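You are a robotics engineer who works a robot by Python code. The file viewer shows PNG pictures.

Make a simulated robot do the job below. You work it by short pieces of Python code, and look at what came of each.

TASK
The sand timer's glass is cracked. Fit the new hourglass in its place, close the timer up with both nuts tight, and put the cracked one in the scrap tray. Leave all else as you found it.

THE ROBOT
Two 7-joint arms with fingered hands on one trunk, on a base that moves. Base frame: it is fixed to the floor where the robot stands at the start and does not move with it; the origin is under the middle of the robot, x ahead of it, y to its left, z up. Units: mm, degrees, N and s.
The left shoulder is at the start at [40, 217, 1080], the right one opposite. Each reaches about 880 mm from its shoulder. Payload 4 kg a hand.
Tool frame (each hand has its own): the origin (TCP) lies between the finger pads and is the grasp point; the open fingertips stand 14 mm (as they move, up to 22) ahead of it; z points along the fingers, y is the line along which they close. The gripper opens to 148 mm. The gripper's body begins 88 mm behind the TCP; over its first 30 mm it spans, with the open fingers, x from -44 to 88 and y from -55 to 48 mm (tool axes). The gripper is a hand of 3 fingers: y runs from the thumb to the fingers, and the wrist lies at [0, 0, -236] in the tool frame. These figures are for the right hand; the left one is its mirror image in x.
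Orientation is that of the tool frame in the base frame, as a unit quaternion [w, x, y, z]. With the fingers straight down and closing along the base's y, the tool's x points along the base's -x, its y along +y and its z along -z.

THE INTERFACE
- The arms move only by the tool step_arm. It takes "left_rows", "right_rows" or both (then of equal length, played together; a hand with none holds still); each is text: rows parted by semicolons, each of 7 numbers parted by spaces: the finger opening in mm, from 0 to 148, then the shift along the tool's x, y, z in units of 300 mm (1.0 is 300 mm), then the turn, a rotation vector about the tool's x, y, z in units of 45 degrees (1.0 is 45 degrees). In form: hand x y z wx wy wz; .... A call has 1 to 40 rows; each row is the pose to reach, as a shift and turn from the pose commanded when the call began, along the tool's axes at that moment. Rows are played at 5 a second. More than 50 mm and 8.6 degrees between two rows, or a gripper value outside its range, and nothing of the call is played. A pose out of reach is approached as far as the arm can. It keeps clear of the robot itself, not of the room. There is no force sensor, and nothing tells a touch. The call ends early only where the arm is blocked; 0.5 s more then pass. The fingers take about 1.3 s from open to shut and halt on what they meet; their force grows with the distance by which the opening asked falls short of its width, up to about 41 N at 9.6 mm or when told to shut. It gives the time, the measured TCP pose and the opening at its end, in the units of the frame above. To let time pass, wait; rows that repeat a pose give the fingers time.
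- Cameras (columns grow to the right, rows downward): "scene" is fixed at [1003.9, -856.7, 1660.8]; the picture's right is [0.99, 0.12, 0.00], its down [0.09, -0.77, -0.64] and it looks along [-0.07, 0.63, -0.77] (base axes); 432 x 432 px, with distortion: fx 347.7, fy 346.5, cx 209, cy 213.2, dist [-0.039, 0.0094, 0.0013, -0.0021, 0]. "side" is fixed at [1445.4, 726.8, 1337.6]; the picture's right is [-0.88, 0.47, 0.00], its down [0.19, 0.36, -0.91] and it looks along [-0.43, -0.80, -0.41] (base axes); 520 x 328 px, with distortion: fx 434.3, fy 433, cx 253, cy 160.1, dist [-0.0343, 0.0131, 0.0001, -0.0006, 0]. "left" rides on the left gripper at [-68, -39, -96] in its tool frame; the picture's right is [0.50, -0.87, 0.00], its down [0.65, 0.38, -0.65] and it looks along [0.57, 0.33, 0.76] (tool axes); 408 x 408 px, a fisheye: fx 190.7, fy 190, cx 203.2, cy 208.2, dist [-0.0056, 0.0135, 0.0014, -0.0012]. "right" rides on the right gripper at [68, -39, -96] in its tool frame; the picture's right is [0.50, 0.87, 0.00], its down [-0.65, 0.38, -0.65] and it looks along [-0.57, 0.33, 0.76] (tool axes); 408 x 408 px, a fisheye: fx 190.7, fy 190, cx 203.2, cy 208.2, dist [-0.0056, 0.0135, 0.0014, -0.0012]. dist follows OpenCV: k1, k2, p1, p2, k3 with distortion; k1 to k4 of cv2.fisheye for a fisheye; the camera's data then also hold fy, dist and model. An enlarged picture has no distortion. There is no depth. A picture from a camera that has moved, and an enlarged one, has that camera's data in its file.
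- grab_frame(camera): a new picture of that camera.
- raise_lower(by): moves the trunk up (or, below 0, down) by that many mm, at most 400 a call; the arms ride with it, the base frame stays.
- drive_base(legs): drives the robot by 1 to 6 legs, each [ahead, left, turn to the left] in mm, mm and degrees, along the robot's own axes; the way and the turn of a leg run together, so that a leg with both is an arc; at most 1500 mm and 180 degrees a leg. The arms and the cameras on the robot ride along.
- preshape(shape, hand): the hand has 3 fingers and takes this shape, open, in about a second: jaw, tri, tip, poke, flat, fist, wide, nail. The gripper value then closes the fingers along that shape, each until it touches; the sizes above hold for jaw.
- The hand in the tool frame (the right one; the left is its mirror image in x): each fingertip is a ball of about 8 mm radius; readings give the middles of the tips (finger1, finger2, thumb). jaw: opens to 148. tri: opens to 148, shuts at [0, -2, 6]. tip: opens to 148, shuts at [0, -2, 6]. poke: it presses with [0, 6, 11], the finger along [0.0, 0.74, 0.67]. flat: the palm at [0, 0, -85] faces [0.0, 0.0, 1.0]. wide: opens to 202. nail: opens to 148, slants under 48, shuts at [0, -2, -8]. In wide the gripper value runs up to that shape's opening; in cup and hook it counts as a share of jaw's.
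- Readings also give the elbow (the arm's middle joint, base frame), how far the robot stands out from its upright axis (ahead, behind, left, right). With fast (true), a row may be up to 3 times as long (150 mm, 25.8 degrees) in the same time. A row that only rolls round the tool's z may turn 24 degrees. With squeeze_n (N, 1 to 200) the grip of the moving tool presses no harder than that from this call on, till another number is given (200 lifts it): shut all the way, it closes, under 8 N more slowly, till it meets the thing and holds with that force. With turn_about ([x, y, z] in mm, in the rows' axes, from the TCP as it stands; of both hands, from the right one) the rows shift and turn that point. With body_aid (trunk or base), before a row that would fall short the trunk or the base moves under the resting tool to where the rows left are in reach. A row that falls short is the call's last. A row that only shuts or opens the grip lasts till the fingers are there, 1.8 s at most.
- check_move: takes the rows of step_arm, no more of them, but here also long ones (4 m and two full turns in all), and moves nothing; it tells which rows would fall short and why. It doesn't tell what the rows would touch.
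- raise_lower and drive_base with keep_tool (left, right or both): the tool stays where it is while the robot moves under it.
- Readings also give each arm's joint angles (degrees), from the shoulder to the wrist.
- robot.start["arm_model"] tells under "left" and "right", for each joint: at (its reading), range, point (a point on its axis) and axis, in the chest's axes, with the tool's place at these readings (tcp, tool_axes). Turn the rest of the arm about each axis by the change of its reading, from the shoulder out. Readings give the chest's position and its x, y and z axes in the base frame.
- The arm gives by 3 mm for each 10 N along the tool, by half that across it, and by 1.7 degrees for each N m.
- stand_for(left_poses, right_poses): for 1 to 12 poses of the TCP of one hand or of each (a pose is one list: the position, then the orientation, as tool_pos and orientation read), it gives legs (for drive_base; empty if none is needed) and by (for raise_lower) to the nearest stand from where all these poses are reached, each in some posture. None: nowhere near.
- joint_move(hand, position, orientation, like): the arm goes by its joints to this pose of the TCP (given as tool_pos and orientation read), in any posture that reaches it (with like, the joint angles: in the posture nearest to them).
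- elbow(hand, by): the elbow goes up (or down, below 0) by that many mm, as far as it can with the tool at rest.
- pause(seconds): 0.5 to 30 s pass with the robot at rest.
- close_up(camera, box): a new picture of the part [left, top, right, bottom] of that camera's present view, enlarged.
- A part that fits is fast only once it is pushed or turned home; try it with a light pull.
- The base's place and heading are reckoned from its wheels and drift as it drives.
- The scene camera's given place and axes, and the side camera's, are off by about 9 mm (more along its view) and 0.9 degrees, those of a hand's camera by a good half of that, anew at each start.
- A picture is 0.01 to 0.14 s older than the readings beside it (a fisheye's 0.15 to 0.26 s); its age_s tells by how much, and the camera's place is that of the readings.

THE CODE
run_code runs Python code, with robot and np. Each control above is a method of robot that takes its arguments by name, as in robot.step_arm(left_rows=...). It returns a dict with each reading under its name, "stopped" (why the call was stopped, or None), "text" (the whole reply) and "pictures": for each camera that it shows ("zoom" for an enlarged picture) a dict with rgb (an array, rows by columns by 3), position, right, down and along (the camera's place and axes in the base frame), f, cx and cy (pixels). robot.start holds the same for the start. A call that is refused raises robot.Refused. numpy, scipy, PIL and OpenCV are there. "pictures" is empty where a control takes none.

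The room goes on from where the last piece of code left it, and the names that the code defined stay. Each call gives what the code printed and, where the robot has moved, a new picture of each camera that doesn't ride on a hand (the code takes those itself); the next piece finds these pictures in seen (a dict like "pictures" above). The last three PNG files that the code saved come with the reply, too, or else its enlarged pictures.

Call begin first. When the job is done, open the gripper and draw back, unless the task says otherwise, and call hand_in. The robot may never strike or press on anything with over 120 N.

Request:
begin()

```text
The code runs in /workdir/runs/start0.
t: 0.0
left_tool_pos: [550.6, 304.9, 1100.3]
left_orientation: [0.0, -0.001, 1.0, 0.0]
left_grip_width: 147.7
left_shape: jaw
left_fingertips: [[-71.8, 40.8, 5.9], [71.0, 40.9, 5.7], [0.0, -81.4, 5.9]]
left_joint angles: [130.9, 34.0, -120.0, 66.1, -101.0, 123.3, -107.0]
left_elbow: [291.5, 398.0, 1277.2]
right_tool_pos: [436.8, -113.9, 1007.4]
right_orientation: [-0.001, 0.0, 1.0, 0.0]
right_grip_width: 148.0
right_shape: jaw
right_fingertips: [[71.1, 41.1, 6.0], [-71.1, 40.5, 6.1], [0.1, -81.8, 5.7]]
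right_joint angles: [114.6, 30.6, -92.4, 106.7, -104.9, 114.6, 128.4]
right_elbow: [338.1, -379.0, 1218.6]
trunk travel left (down, up): [-250.0, 256.0]
robot x, y, heading: [-1.7, -0.3, 0.1]
stands out: [646.0, 276.0, 478.0, 437.0]
chest position: [4.3, 1.2, 1079.8]
chest axes: [[1.0, 0.0, -0.0047], [0.0, 1.0, -0.0005], [0.0047, 0.0005, 1.0]]
at 0 s; pictures: scene, side
```

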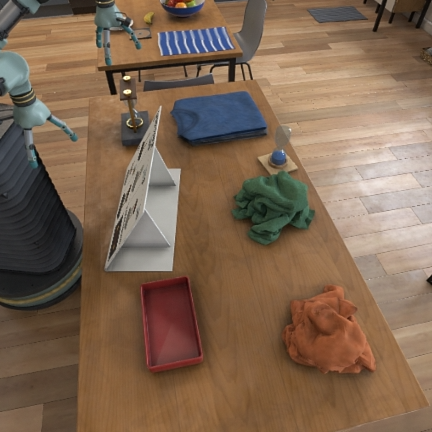

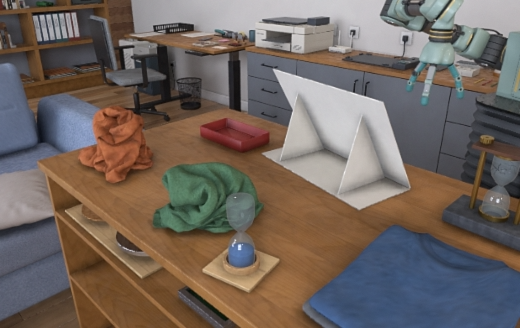

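```python
from PIL import Image
import cv2, json
print(robot.start.keys())
print(robot.start['arm_model'])
def save(p,name,scale=1):
    im=Image.fromarray(p['rgb'])
    if scale!=1: im=im.resize((int(im.width*scale),int(im.height*scale)),Image.LANCZOS)
    im.save(name)
r=robot.close_up(camera='scene',box=[100,65,180,155]); save(r['pictures']['zoom'],'a.png')
print({k:v for k,v in r['pictures']['zoom'].items() if k!='rgb'}, r['pictures']['zoom']['rgb'].shape)
r=robot.grab_frame(camera='left'); save(r['pictures']['left'],'b.png',2)
print({k:v for k,v in r['pictures']['left'].items() if k!='rgb'})
r=robot.grab_frame(camera='right'); save(r['pictures']['right'],'c.png',2)
```

```text
dict_keys(['stopped', 'text', 't', 'left_tool_pos', 'left_orientation', 'left_grip_width', 'left_shape', 'left_fingertips', 'left_joint angles', 'left_elbow', 'right_tool_pos', 'right_orientation', 'right_grip_width', 'right_shape', 'right_fingertips', 'right_joint angles', 'right_elbow', 'trunk travel left (down, up)', 'robot x, y, heading', 'stands out', 'chest position', 'chest axes', 'pictures', 'arm_model'])
{'left': {'at': [130.93, 34.0, -119.99, 66.09, -101.05, 123.31, -107.01], 'range': [[-66.0, 170.0], [-23.0, 147.0], [-147.0, 147.0], [2.0, 144.0], [-164.0, 164.0], [-164.0, 164.0], [-172.0, 172.0]], 'point': [[35.0, 145.9, 1.1], [35.0, 216.0, 1.1], [103.3, 277.3, 61.0], [283.7, 398.6, 198.9], [371.2, 384.5, 229.6], [538.7, 303.3, 261.5], [539.2, 303.3, 206.5]], 'axis': [[0.0, -1.0, -0.0005], [-0.6587, -0.0004, 0.7524], [-0.6238, -0.5589, -0.5463], [0.3602, 0.4148, -0.8356], [-0.887, 0.4298, -0.1689], [-0.2577, 0.8278, 0.4984], [-0.0085, -0.0005, 1.0]], 'slides': [False, False, False, False, False, False, False], 'tcp': [540.7, 303.4, 25.9], 'tool_axes': [[-1.0, -0.0001, -0.0085], [-0.0001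, 1.0, 0.0005], [0.0085, 0.0005, -1.0]]}, 'right': {'at': [114.6, 30.64, -92.39, 106.7, -104.89, 114.6, 128.39], 'range': [[-66.0, 170.0], [-23.0, 147.0], [-147.0, 147.0], [2.0, 144.0], [-164.0, 164.0], [-164.0, 164.0], [-172.0, 172.0]], 'point': [[35.0, -146.9, 0.9], [35.0, -217.1, 0.9], [120.5, -272.9, 40.5], [334.5, -377.4, 138.2], [382.0, -298.5, 156.0], [426.4, -115.3, 168.3], [426.8, -115.2, 113.3]], 'axis': [[0.0, -1.0, -0.0005], [0.4205, 0.0004, -0.9073], [0.7807, -0.5097, 0.3615], [-0.4008, 0.0354, 0.9155], [0.235, 0.9698, 0.0654], [-0.5343, 0.6791, -0.5033], [0.0078, 0.0016, -1.0]], 'slides': [False, False, False, False, False, False, False], 'tcp': [428.2, -114.9, -67.3], 'tool_axes': [[-1.0, -0.0007, -0.0078], [-0.0007, 1.0, 0.0016], [0.0078, 0.0016, -1.0]]}}
{'position': array([1003.9, -856.7, 1660.8]), 'right': array([0.9931, 0.1172, 0.    ]), 'down': array([ 0.0903, -0.7651, -0.6375]), 'along': array([-0.0747,  0.6331, -0.7705]), 'f': 1635.4, 'cx': 542.6, 'cy': 707.1, 'age_s': 0.104} (432, 432, 3)
{'position': array([ 619.5,  264.6, 1195.4]), 'right': array([-0.4975, -0.8675,  0.0019]), 'down': array([-0.6559,  0.3776,  0.6536]), 'along': array([-0.5678,  0.3239, -0.7569]), 'f': 190.7, 'cx': 203.2, 'cy': 208.2, 'fy': 190.0, 'dist': array([-0.0056,  0.0135,  0.0014, -0.0012]), 'model': 'fisheye', 'age_s': 0.202}
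at 0 s; pictures: a.png, b.png, c.png
```

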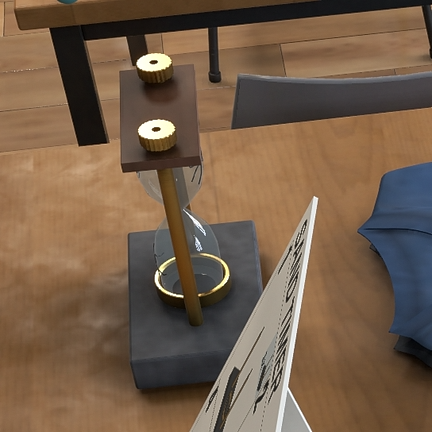

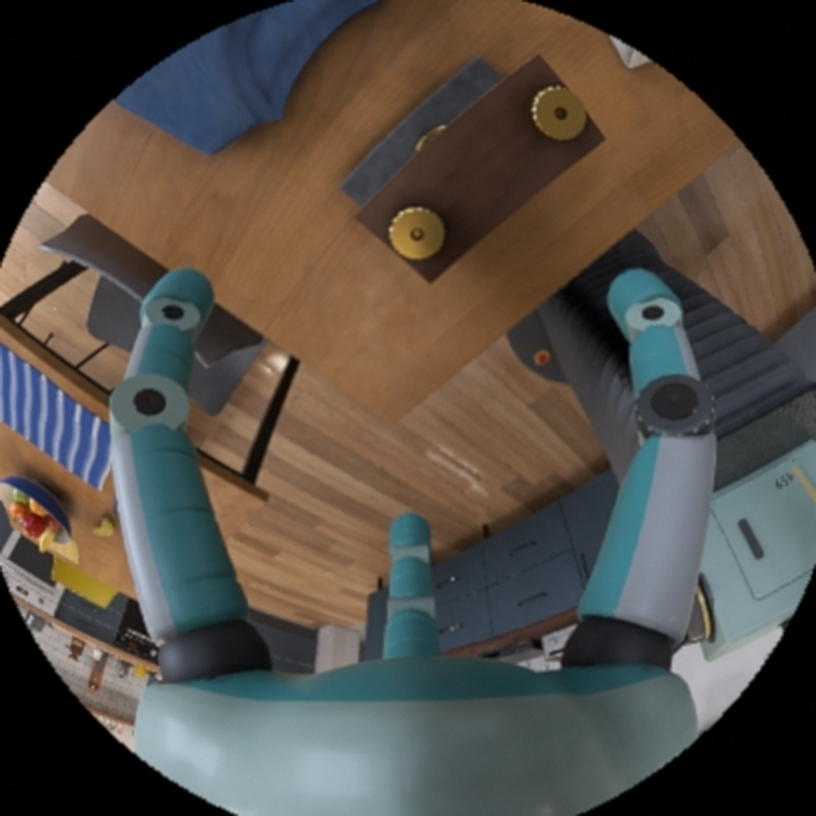

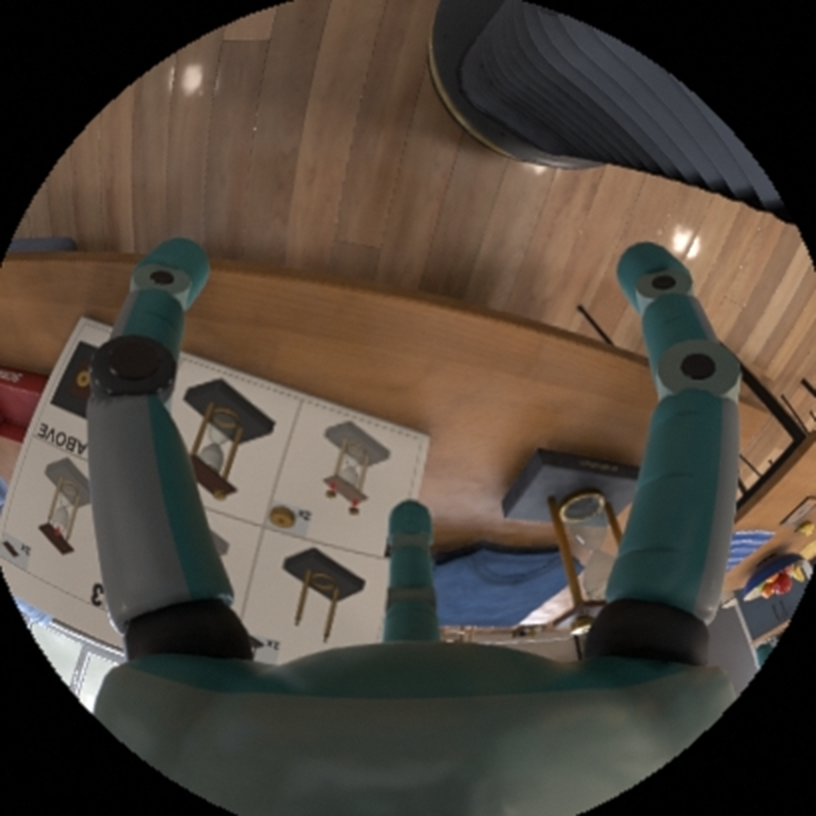

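```python
from scipy.spatial.transform import Rotation as Rot
np.set_printoptions(precision=3,suppress=True,linewidth=150)
def q2R(q): return Rot.from_quat([q[1],q[2],q[3],q[0]]).as_matrix()
def R2q(R):
    x,y,z,w=Rot.from_matrix(R).as_quat(); return [w,x,y,z]
def camR(p): return np.stack([p['right'],p['down'],p['along']],1)
def ray(p,u,v):
    K=np.array([[p['f'],0,p['cx']],[0,p.get('fy',p['f']),p['cy']],[0,0,1.]])
    if p.get('model')=='fisheye':
        x=(u-p['cx'])/p['f']; y=(v-p['cy'])/p['fy']; rd=np.hypot(x,y); th=rd; k=p['dist']
        for _ in range(20): th=rd/(1+k[0]*th**2+k[1]*th**4+k[2]*th**6+k[3]*th**8)
        d=np.array([np.sin(th)*x/max(rd,1e-9),np.sin(th)*y/max(rd,1e-9),np.cos(th)])
    elif 'dist' in p:
        n=cv2.undistortPoints(np.array([[[u,v]]],float),K,np.array(p['dist'],float))[0,0]; d=np.array([n[0],n[1],1])
    else: d=np.array([(u-p['cx'])/p['f'],(v-p['cy'])/p.get('fy',p['f']),1])
    d=camR(p)@d
    return np.array(p['position'],float),d/np.linalg.norm(d)
def proj(p,X):
    X=np.atleast_2d(np.array(X,float)); c=(X-p['position'])@camR(p)
    fy=p.get('fy',p['f'])
    if p.get('model')=='fisheye':
        r=np.hypot(c[:,0],c[:,1]); th=np.arctan2(r,c[:,2]); k=p['dist']
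        rd=th*(1+k[0]*th**2+k[1]*th**4+k[2]*th**6+k[3]*th**8)
        x=rd*c[:,0]/np.maximum(r,1e-9); y=rd*c[:,1]/np.maximum(r,1e-9)
    else:
        x=c[:,0]/c[:,2]; y=c[:,1]/c[:,2]
        if 'dist' in p:
            k1,k2,p1,p2,k3=p['dist']; r2=x*x+y*y; s=1+k1*r2+k2*r2**2+k3*r2**3
            x,y=x*s+2*p1*x*y+p2*(r2+2*x*x), y*s+p1*(r2+2*y*y)+2*p2*x*y
    return np.stack([p['f']*x+p['cx'],fy*y+p['cy']],1)
def tri(rays):
    A=np.zeros((3,3));b=np.zeros(3)
    for o,d in rays:
        M=np.eye(3)-np.outer(d,d);A+=M;b+=M@o
    X=np.linalg.solve(A,b)
    return X,np.array([np.linalg.norm(np.cross(X-o,d)) for o,d in rays])
def onz(p,u,v,z):
    o,d=ray(p,u,v); return o+d*(z-o[2])/d[2]
def grab(cam): return robot.grab_frame(camera=cam)['pictures'][cam]
def zoom(cam,box): return robot.close_up(camera=cam,box=[int(round(b)) for b in box])['pictures']['zoom']
def view(p,target,fov=40,size=800,up=(0,0,1)):
    # rectified virtual pinhole view from the picture p
    a=np.array(target,float)-p['position']; a/=np.linalg.norm(a)
    r=np.cross(a,up); r/=np.linalg.norm(r); d=np.cross(a,r)
    f=size/2/np.tan(np.radians(fov/2)); c=(size-1)/2
    uu,vv=np.meshgrid(np.arange(size),np.arange(size))
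    D=((uu-c)/f)[...,None]*r+((vv-c)/f)[...,None]*d+a
    m=proj(p,p['position']+100*D.reshape(-1,3)).reshape(size,size,2).astype(np.float32)
    rgb=cv2.remap(p['rgb'],m[...,0],m[...,1],cv2.INTER_CUBIC)
    return dict(rgb=rgb,position=np.array(p['position']),right=r,down=d,along=a,f=f,cx=c,cy=c)
z=zoom('side',[430,120,520,250]); save(z,'a.png',2); print({k:v for k,v in z.items() if k!='rgb'},z['rgb'].shape)
z=zoom('side',[190,185,295,295]); save(z,'b.png',2)
z=zoom('right',[0,130,230,360]); Image.fromarray(z['rgb'][::-1,::-1]).resize((900,900),Image.LANCZOS).save('c.png'); print({k:v for k,v in z.items() if k!='rgb'},z['rgb'].shape)
```

```text
{'position': array([1445.4,  726.8, 1337.6]), 'right': array([-0.882,  0.471,  0.   ]), 'down': array([ 0.194,  0.363, -0.911]), 'along': array([-0.429, -0.804, -0.412]), 'f': 1076.4, 'cx': -158.3, 'cy': 100.8, 'age_s': 0.071} (327, 520, 3)
{'position': array([ 370.3, -153.6, 1103. ]), 'right': array([-0.501,  0.866,  0.002]), 'down': array([0.656, 0.378, 0.653]), 'along': array([ 0.565,  0.329, -0.757]), 'f': 95.1, 'cx': 203.8, 'cy': 203.8, 'age_s': 0.199} (408, 408, 3)
at 0 s; pictures: a.png, b.png, c.png
```

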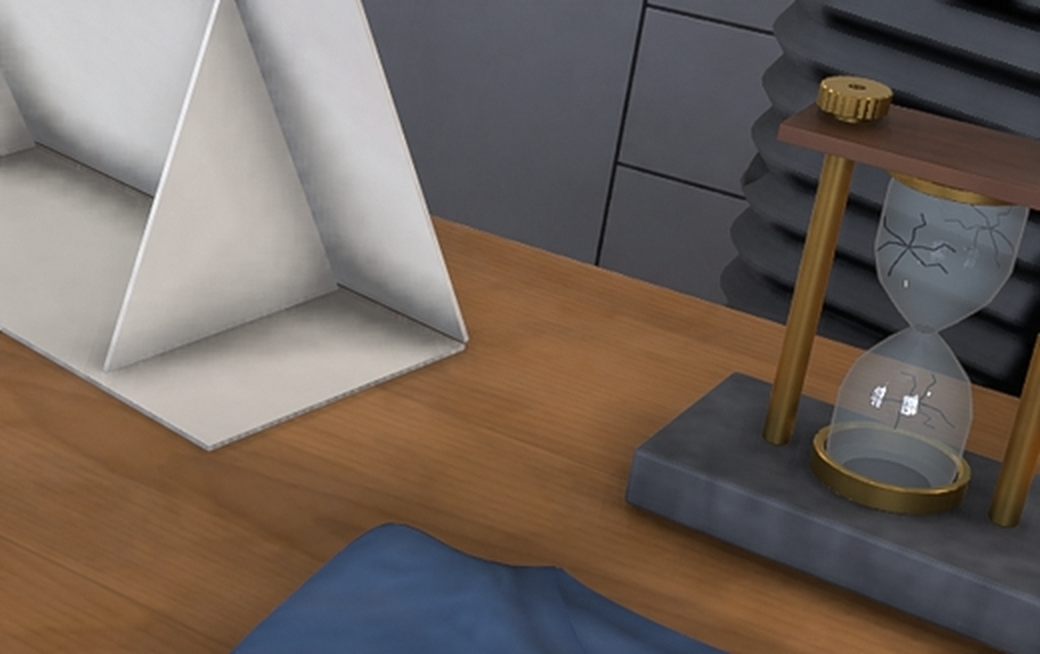

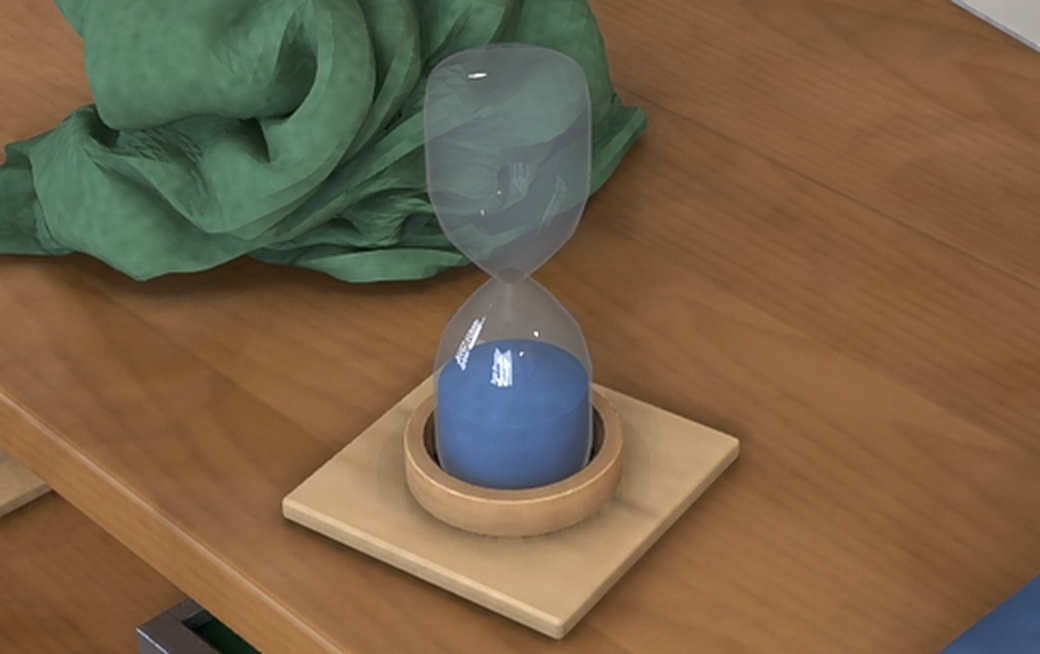

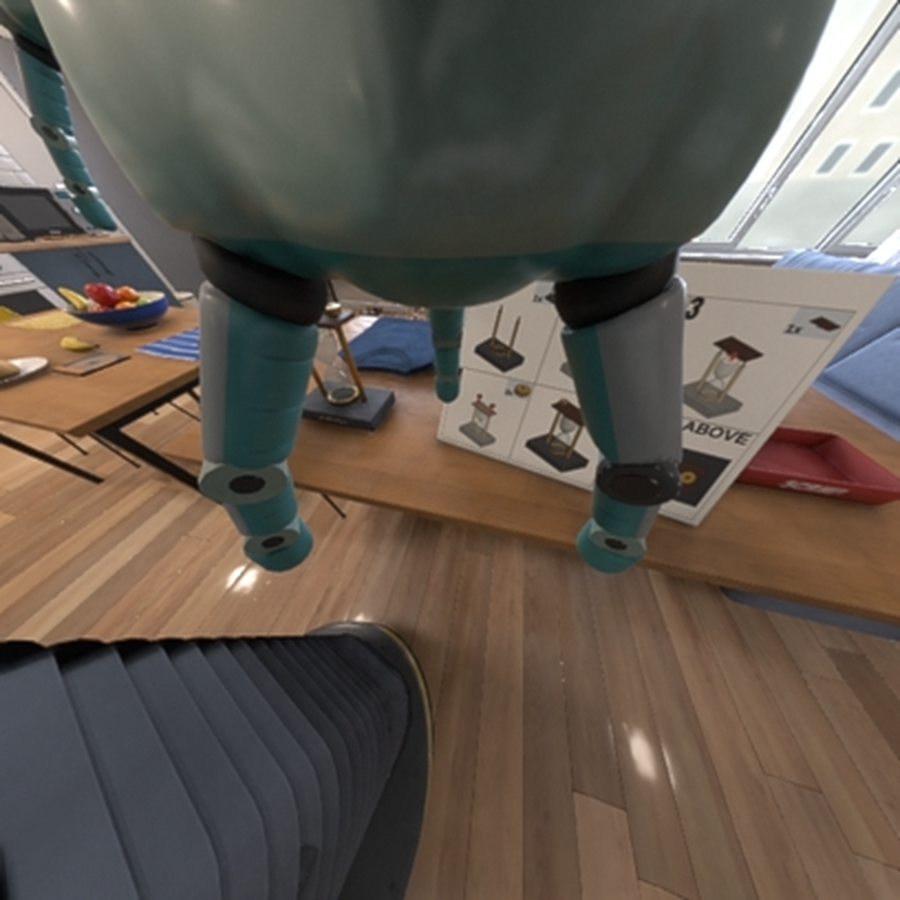

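```python
S=robot.start['pictures']['scene']; D=robot.start['pictures']['side']
zs=zoom('scene',[100,65,180,155]); L0=grab('left'); zd=zoom('side',[430,120,520,250]); zd2=zoom('side',[190,185,295,295])
print('nutA(near y small)',tri([ray(zs,156,129),ray(L0,559/2,113/2),ray(zd,856/2,87/2)]))
print('nutB',tri([ray(zs,154,62),ray(L0,417/2,234/2)]))
# tray corners, sign corners
print('sign base corner back-left',tri([ray(S,181,169),ray(D,360,210)]))
print('sign base corner back-right',tri([ray(S,172,270),ray(D,262,154)]))
print('sign top left',tri([ray(S,160,106),ray(D,383,101)]))
print('sign top right',tri([ray(S,156,148),ray(D,273,69)]))
print('sign front right',tri([ray(S,105,270),ray(D,300,146)]))
zs2=zoom('scene',[245,115,315,185]); save(zs2,'a.png',2)
zs3=zoom('scene',[115,265,225,380]); save(zs3,'b.png',2)
zd3=zoom('side',[185,100,285,165]); save(zd3,'c.png',2)
```

```text
nutA(near y small) (array([ 597.609,  196.523, 1004.405]), array([4.216, 8.527, 7.111]))
nutB (array([ 574.349,  280.605, 1009.845]), array([4.446, 4.446]))
sign base corner back-left (array([793.547,  50.657, 795.56 ]), array([1.796, 1.796]))
sign base corner back-right (array([ 836.001, -363.41 ,  792.619]), array([3.845, 3.845]))
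sign top left (array([ 749.229,   38.918, 1060.646]), array([0.356, 0.356]))
sign top right (array([ 832.767, -247.645, 1107.937]), array([36.906, 36.906]))
sign front right (array([ 657.885, -390.324,  783.544]), array([12.165, 12.165]))
at 0 s; pictures: a.png, b.png, c.png
```

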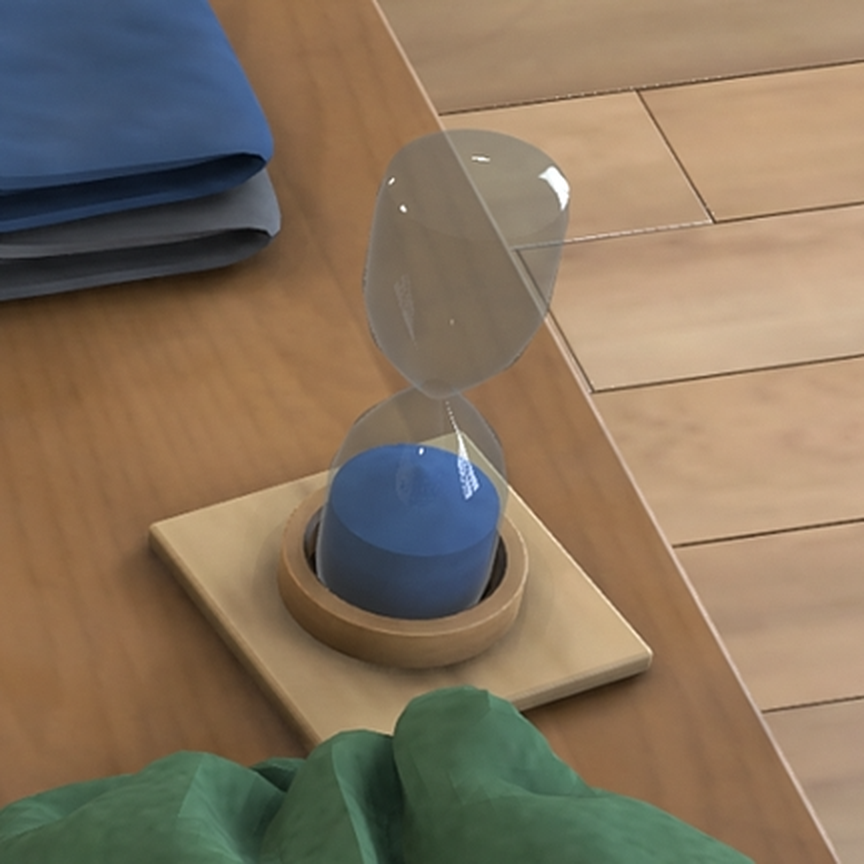

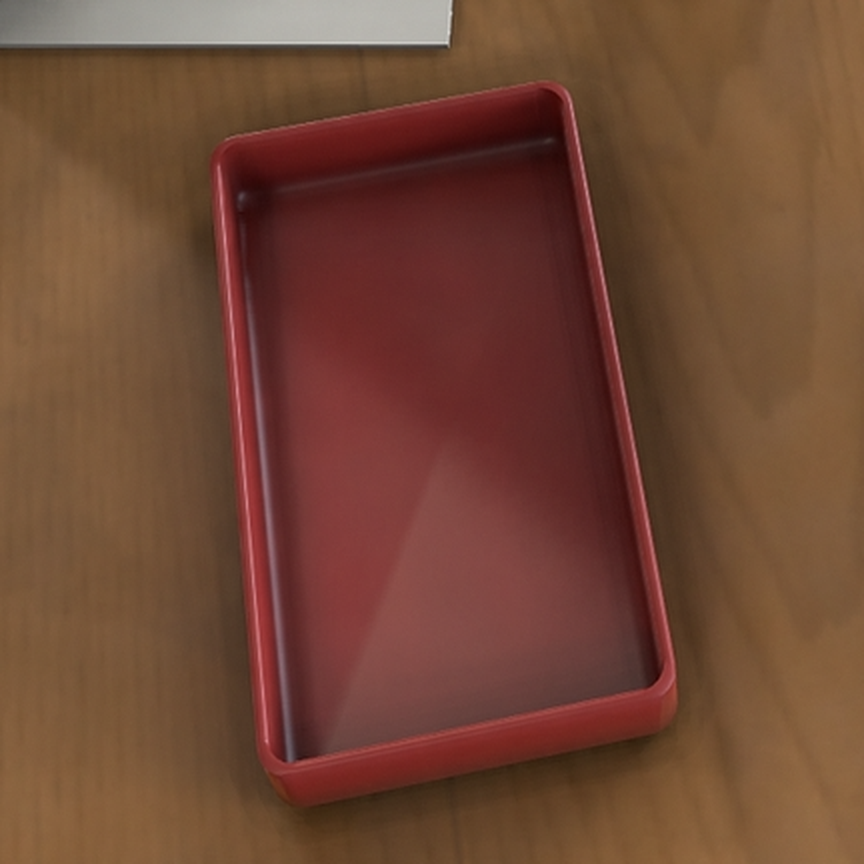

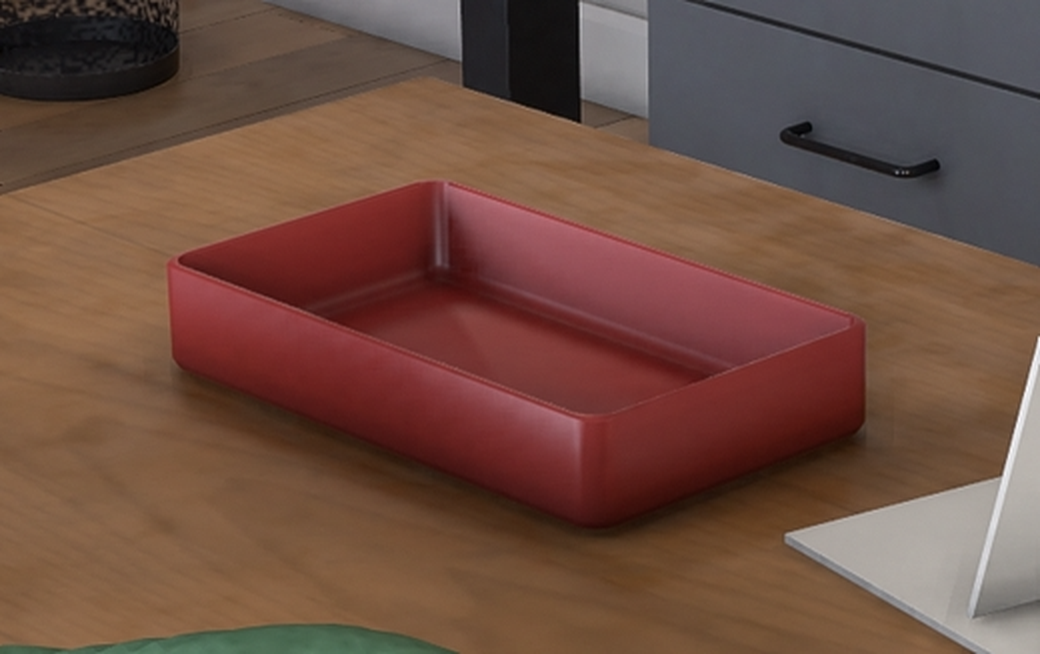

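```python
def T2(a,ua,b,ub): 
    X,e=tri([ray(a,ua[0]/2,ua[1]/2),ray(b,ub[0]/2,ub[1]/2)]); return X,e[0]
print('tray',T2(zs3,(560,87),zd3,(595,420)),T2(zs3,(220,143),zd3,(860,318)),T2(zs3,(272,770),zd3,(437,180)),T2(zs3,(672,690),zd3,(172,263)))
print('neck',T2(zs2,(438,388),zd2,(511,275)))
print('top',T2(zs2,(477,180),zd2,(508,72)))
print('coaster',T2(zs2,(150,527),zd2,(740,438)),T2(zs2,(652,652),zd2,(283,500)),T2(zs2,(455,433),zd2,(560,625)))
for uv in [(89,98),(78,430),(257,80),(430,405)]: print('table',onz(S,*uv,793))
for uv in [(171,112),(180,142),(268,137),(248,92)]: print('shirt',onz(S,*uv,810))
for uv in [(233,210),(265,243),(315,213),(282,175)]: print('green',onz(S,*uv,810))
print('sign top',tri([ray(S,156,148),ray(D,273,69)]), onz(S,156,148,1060), onz(D,273,69,1060))
for uv in [(130,365),(135,390),(128,235),(255,222)]: print('timer base',onz(zs,*uv,820))
print(robot.start['text'])
```

```text
tray (array([ 886.653, -400.423,  830.722]), np.float64(4.880011897374557)) (array([ 769.808, -437.251,  831.411]), np.float64(4.570565942095516)) (array([ 832.418, -641.215,  827.578]), np.float64(8.096712612509679)) (array([ 950.597, -603.816,  828.52 ]), np.float64(8.6918528531104))
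neck (array([1141.938,  112.962,  881.946]), np.float64(1.4026569287727384))
top (array([1141.14 ,  111.699,  954.488]), np.float64(1.651663483057806))
coaster (array([1067.41 ,  132.539,  805.342]), np.float64(1.0526227641171761)) (array([1215.535,   92.942,  807.055]), np.float64(0.8751016093840839)) (array([1161.443,  185.873,  805.943]), np.float64(2.758462174197994))
table [302.349 466.929 793.   ]
table [ 711.31  -780.788  793.   ]
table [1051.726  712.135  793.   ]
table [1483.566 -645.08   793.   ]
shirt [697.741 375.048 810.   ]
shirt [769.367 182.739 810.   ]
shirt [1104.905  254.228  810.   ]
shirt [1013.101  570.665  810.   ]
green [ 996.176 -135.351  810.   ]
green [1100.147 -252.525  810.   ]
green [1257.656 -116.924  810.   ]
green [1155.39   45.83  810.  ]
sign top (array([ 832.767, -247.645, 1107.937]), array([36.906, 36.906])) [ 779.089 -154.909 1060.   ] [ 800.992 -357.591 1060.   ]
timer base [549.758 150.946 820.   ]
timer base [562.34 121.03 820.  ]
timer base [498.485 325.003 820.   ]
timer base [604.571 357.26  820.   ]
t: 0.0
left_tool_pos: [550.6, 304.9, 1100.3]
left_orientation: [0.0, -0.001, 1.0, 0.0]
left_grip_width: 147.7
left_shape: jaw
left_fingertips: [[-71.8, 40.8, 5.9], [71.0, 40.9, 5.7], [0.0, -81.4, 5.9]]
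left_joint angles: [130.9, 34.0, -120.0, 66.1, -101.0, 123.3, -107.0]
left_elbow: [291.5, 398.0, 1277.2]
right_tool_pos: [436.8, -113.9, 1007.4]
right_orientation: [-0.001, 0.0, 1.0, 0.0]
right_grip_width: 148.0
right_shape: jaw
right_fingertips: [[71.1, 41.1, 6.0], [-71.1, 40.5, 6.1], [0.1, -81.8, 5.7]]
right_joint angles: [114.6, 30.6, -92.4, 106.7, -104.9, 114.6, 128.4]
right_elbow: [338.1, -379.0, 1218.6]
trunk travel left (down, up): [-250.0, 256.0]
robot x, y, heading: [-1.7, -0.3, 0.1]
stands out: [646.0, 276.0, 478.0, 437.0]
chest position: [4.3, 1.2, 1079.8]
chest axes: [[1.0, 0.0, -0.0047], [0.0, 1.0, -0.0005], [0.0047, 0.0005, 1.0]]
at 0 s; pictures: none, as the robot has not moved
```

```python
last=dict(robot.start)
def upd(r):
    for k,v in r.items():
        if k!='pictures': last[k]=v
    if r.get('stopped'): print('STOPPED:',r['stopped'])
    return r
def meas(h): return np.array(last[h+'_tool_pos'],float), q2R(last[h+'_orientation'])
cmd={h:meas(h) for h in('left','right')}
grip={'left':148,'right':148}
def sync(h=None):
    for k in ([h] if h else ['left','right']): cmd[k]=meas(k)
def Rz(a): return Rot.from_euler('z',a,degrees=True).as_matrix()
def Ry(a): return Rot.from_euler('y',a,degrees=True).as_matrix()
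def Rx(a): return Rot.from_euler('x',a,degrees=True).as_matrix()
DOWN=np.diag([-1.,1,-1])
def mkrows(h,poses):
    p0,R0=cmd[h]; out=[]
    for p,R,g in poses:
        d=R0.T@(np.array(p)-p0)/300; w=Rot.from_matrix(R0.T@R).as_rotvec(degrees=True)/45
        out.append('%.2f %.5f %.5f %.5f %.5f %.5f %.5f'%(g,*d,*w))
    return '; '.join(out)
def interp(p0,R0,p1,R1,g,step=30,astep=7,nmin=1):
    w=Rot.from_matrix(R0.T@R1).as_rotvec()
    n=int(max(nmin,np.ceil(np.linalg.norm(p1-p0)/step),np.ceil(np.degrees(np.linalg.norm(w))/astep)))
    return [(p0+(p1-p0)*i/n,R0@Rot.from_rotvec(w*i/n).as_matrix(),g) for i in range(1,n+1)]
def play(h,poses,quiet=False,**kw):
    for i in range(0,len(poses),40):
        ch=poses[i:i+40]
        r=upd(robot.step_arm(**{h+'_rows':mkrows(h,ch)},**kw))
        cmd[h]=(np.array(ch[-1][0],float),ch[-1][1]); grip[h]=ch[-1][2]
        if r.get('stopped'):
            print(r['text']); sync(h); return r
    if not quiet: st(h)
    return r
def st(h):
    p,R=meas(h)
    print(h,'t',last['t'],'pos',p,'err',p-cmd[h][0],'aerr',Rot.from_matrix(R@cmd[h][1].T).as_rotvec(degrees=True),'grip',last[h+'_grip_width'],'J',last[h+'_joint angles'])
def goto(h,p=None,R=None,g=None,step=30,astep=7,nmin=1,quiet=False,**kw):
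    p0,R0=cmd[h]
    p=p0 if p is None else np.array(p,float); R=R0 if R is None else R; g=grip[h] if g is None else g
    return play(h,interp(p0,R0,p,R,g,step,astep,nmin),quiet=quiet,**kw)
def check(h,p,R,g=None):
    p0,R0=cmd[h]
    r=robot.check_move(**{h+'_rows':mkrows(h,interp(p0,R0,np.array(p,float),R,grip[h] if g is None else g,60,10)[:40])}); print(r['text']); return r
Rt=Ry(-40)@DOWN
print(Rt)
check('right',[500,-200,1010],Rt)
```

```text
[[-0.766  0.     0.643]
 [ 0.     1.     0.   ]
 [-0.643  0.    -0.766]]
every row is in reach
right fingertips at the last pose, as now bent (base frame): [[449.0, -159.0, 961.0], [558.0, -160.0, 1052.0], [504.0, -282.0, 1006.0]]
at 0 s; pictures: scene, side
```

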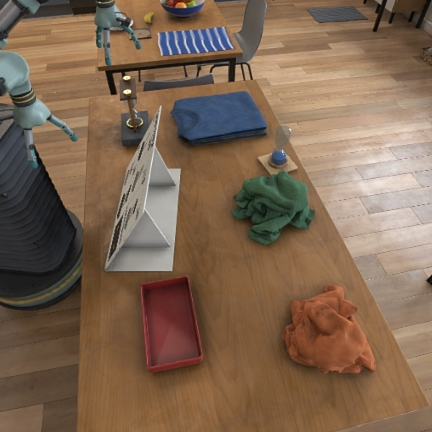

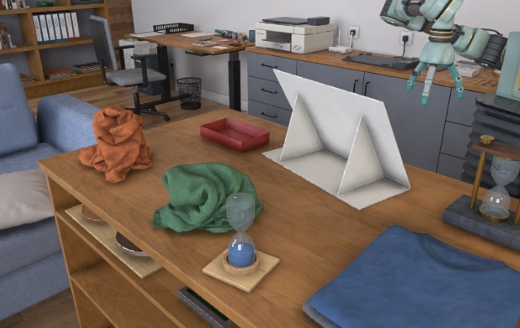

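```python
Rt=Ry(-55)@DOWN
goto('right',[530,-170,1010],Rt)
robot.pause(seconds=0.5)
p=grab('right'); save(p,'a.png',2)
v=view(p,[715,-175,925],fov=90,size=1100); save(v,'b.png')
```

```text
right t 3.0 pos [ 531.  -170.6 1011. ] err [ 1.  -0.6  1. ] aerr [-0.049 -0.026 -0.155] grip 148.0 J [114.0, 43.2, -103.4, 136.7, -162.8, 101.8, 156.8]
at 3 s; pictures: scene, side, a.png, b.png
```

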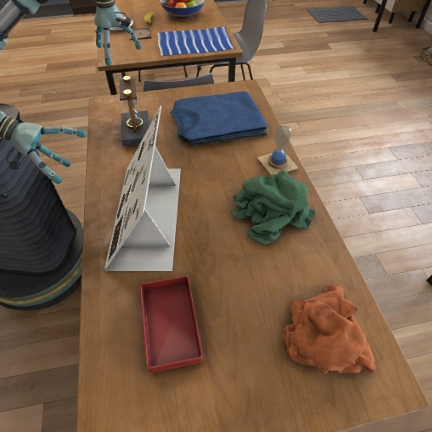

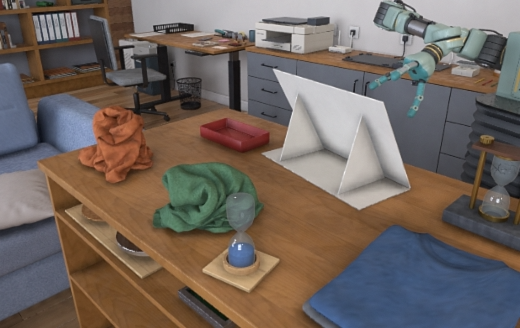

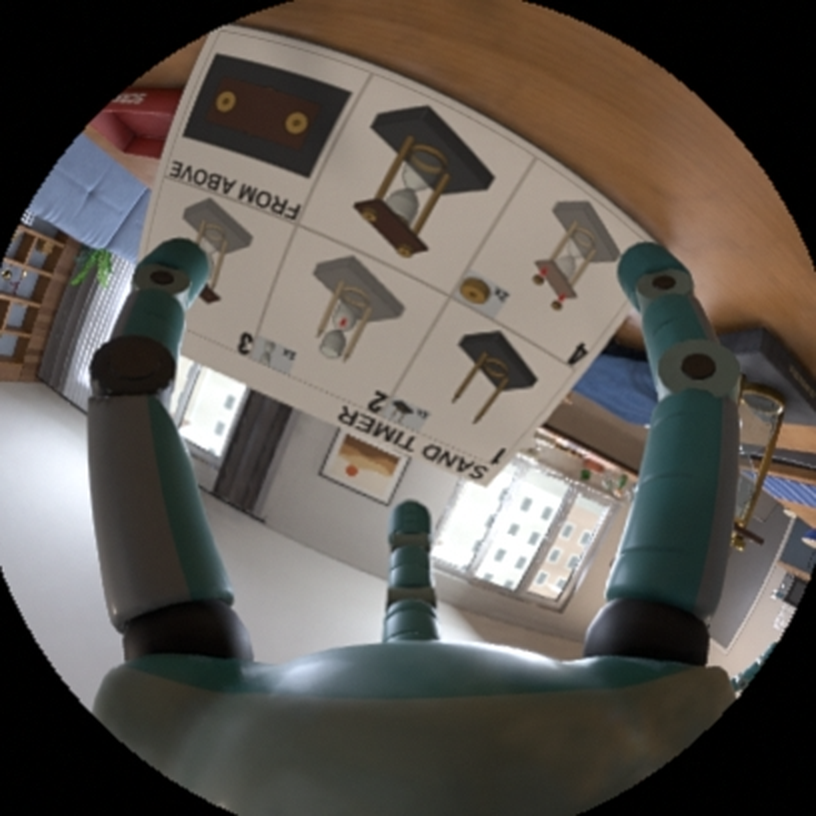

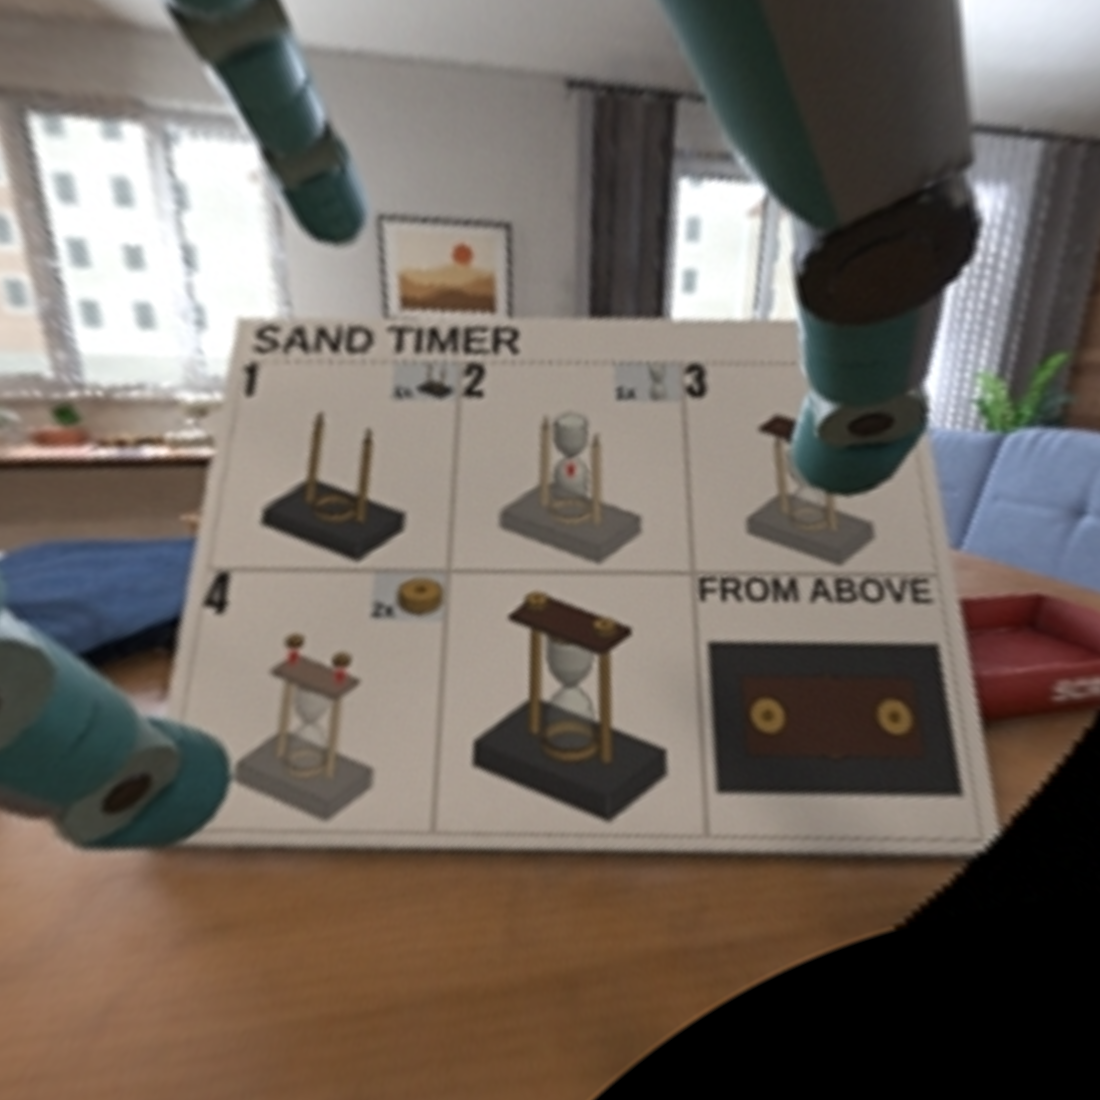

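```python
def zoomat(cam,X,half,p=None):
    p=p or grab(cam); u,v=proj(p,X)[0]
    return zoom(cam,[u-half,v-half,u+half,v+half])
def upright(z,size=900,up=(0,0,1),target=None,fov=None):
    if target is None:
        o,d=ray(z,(z['rgb'].shape[1]-1)/2,(z['rgb'].shape[0]-1)/2); target=o+100*d
    fov=fov or 2*np.degrees(np.arctan(z['rgb'].shape[1]/2/z['f']))
    return view(z,target,fov=fov,size=size,up=up)
z=zoom('right',[205,150,285,230]); print({k:v for k,v in z.items() if k!='rgb'}); save(upright(z),'a.png')
z=zoom('right',[140,120,220,200]); save(upright(z),'b.png')
z=zoom('right',[235,85,315,165]); save(upright(z),'c.png')
```

```text
{'position': array([ 412.5, -209.5, 1010.5]), 'right': array([-0.287,  0.866, -0.41 ]), 'down': array([-0.159,  0.379,  0.912]), 'along': array([0.945, 0.326, 0.029]), 'f': 878.5, 'cx': -8.4, 'cy': 298.3, 'age_s': 0.19}
at 3 s; pictures: a.png, b.png, c.png
```

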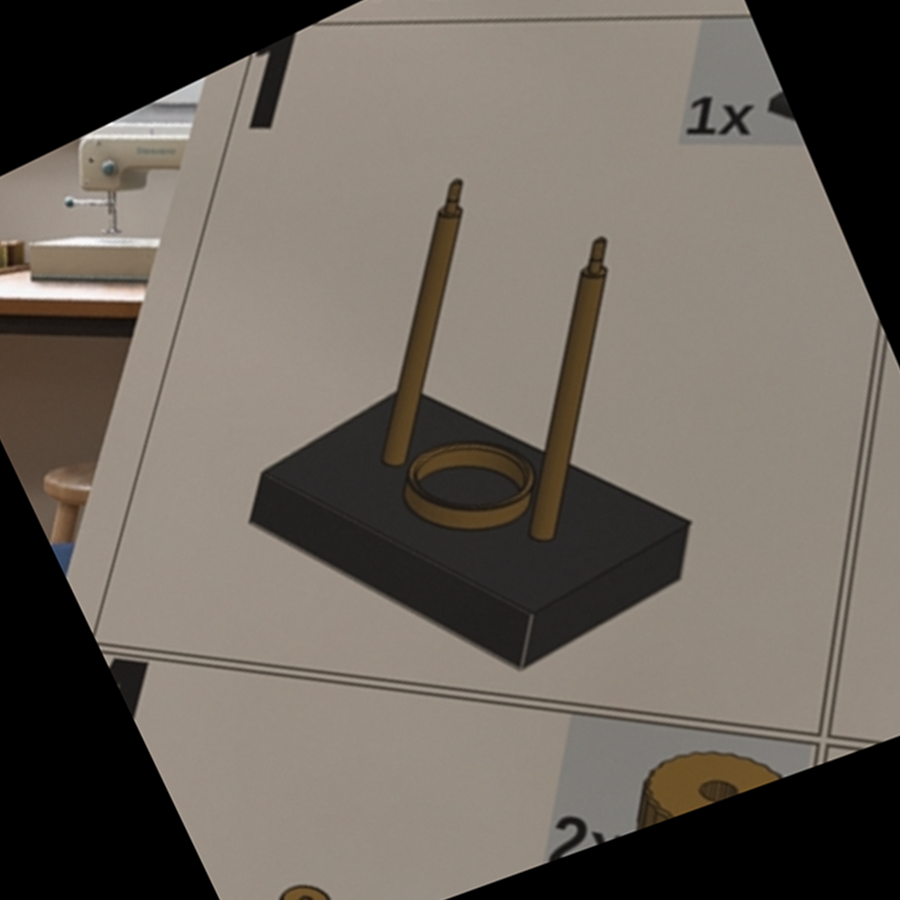

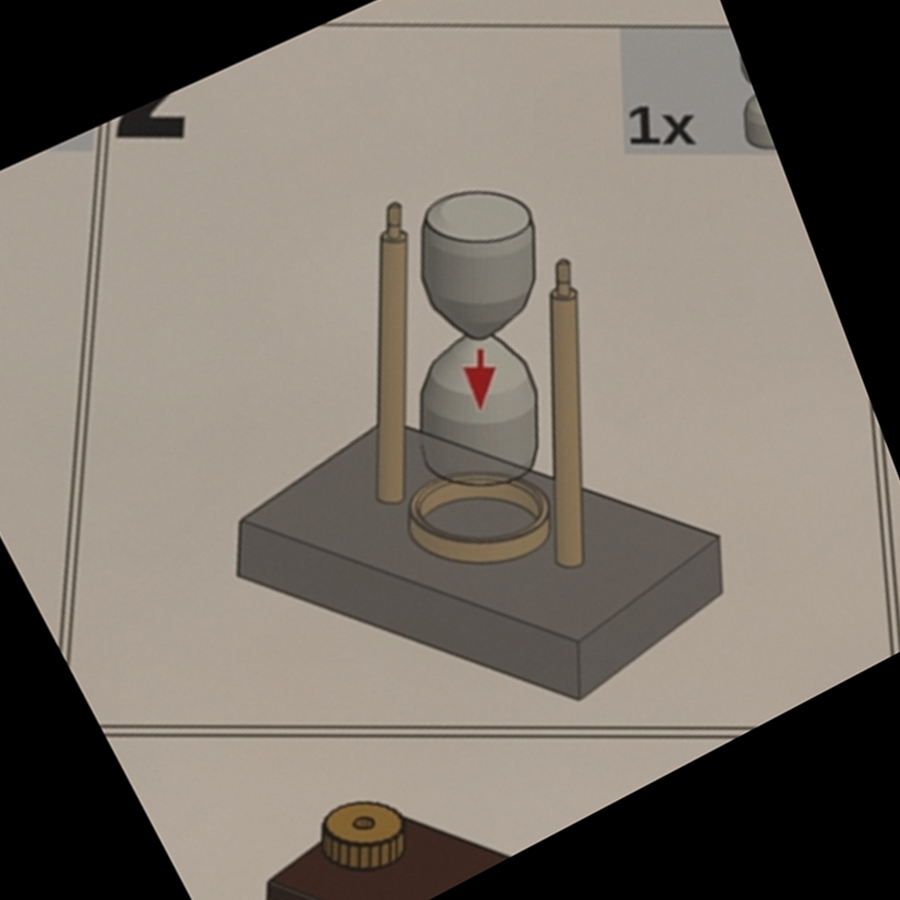

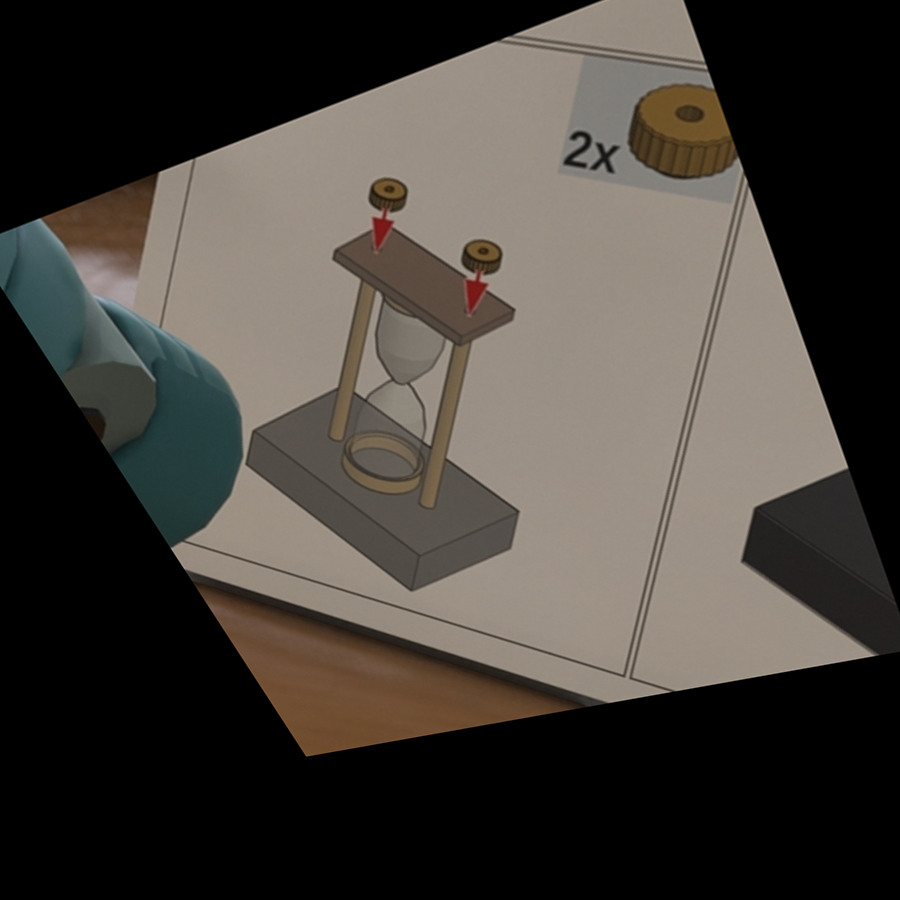

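```python
z=zoom('right',[70,90,160,200]); save(upright(z),'a.png')
zL1=zoom('left',[170,20,310,160]); save(zL1,'b.png',2.2); print({k:v for k,v in zL1.items() if k!='rgb'})
zL2=zoom('left',[175,85,243,153]); save(zL2,'c.png',2.2)
```

```text
{'position': array([ 619.5,  264.4, 1195.3]), 'right': array([-0.498, -0.867,  0.003]), 'down': array([-0.655,  0.378,  0.654]), 'along': array([-0.569,  0.324, -0.756]), 'f': 169.1, 'cx': 45.1, 'cy': 362.5, 'age_s': 0.193}
at 3 s; pictures: a.png, b.png, c.png
```

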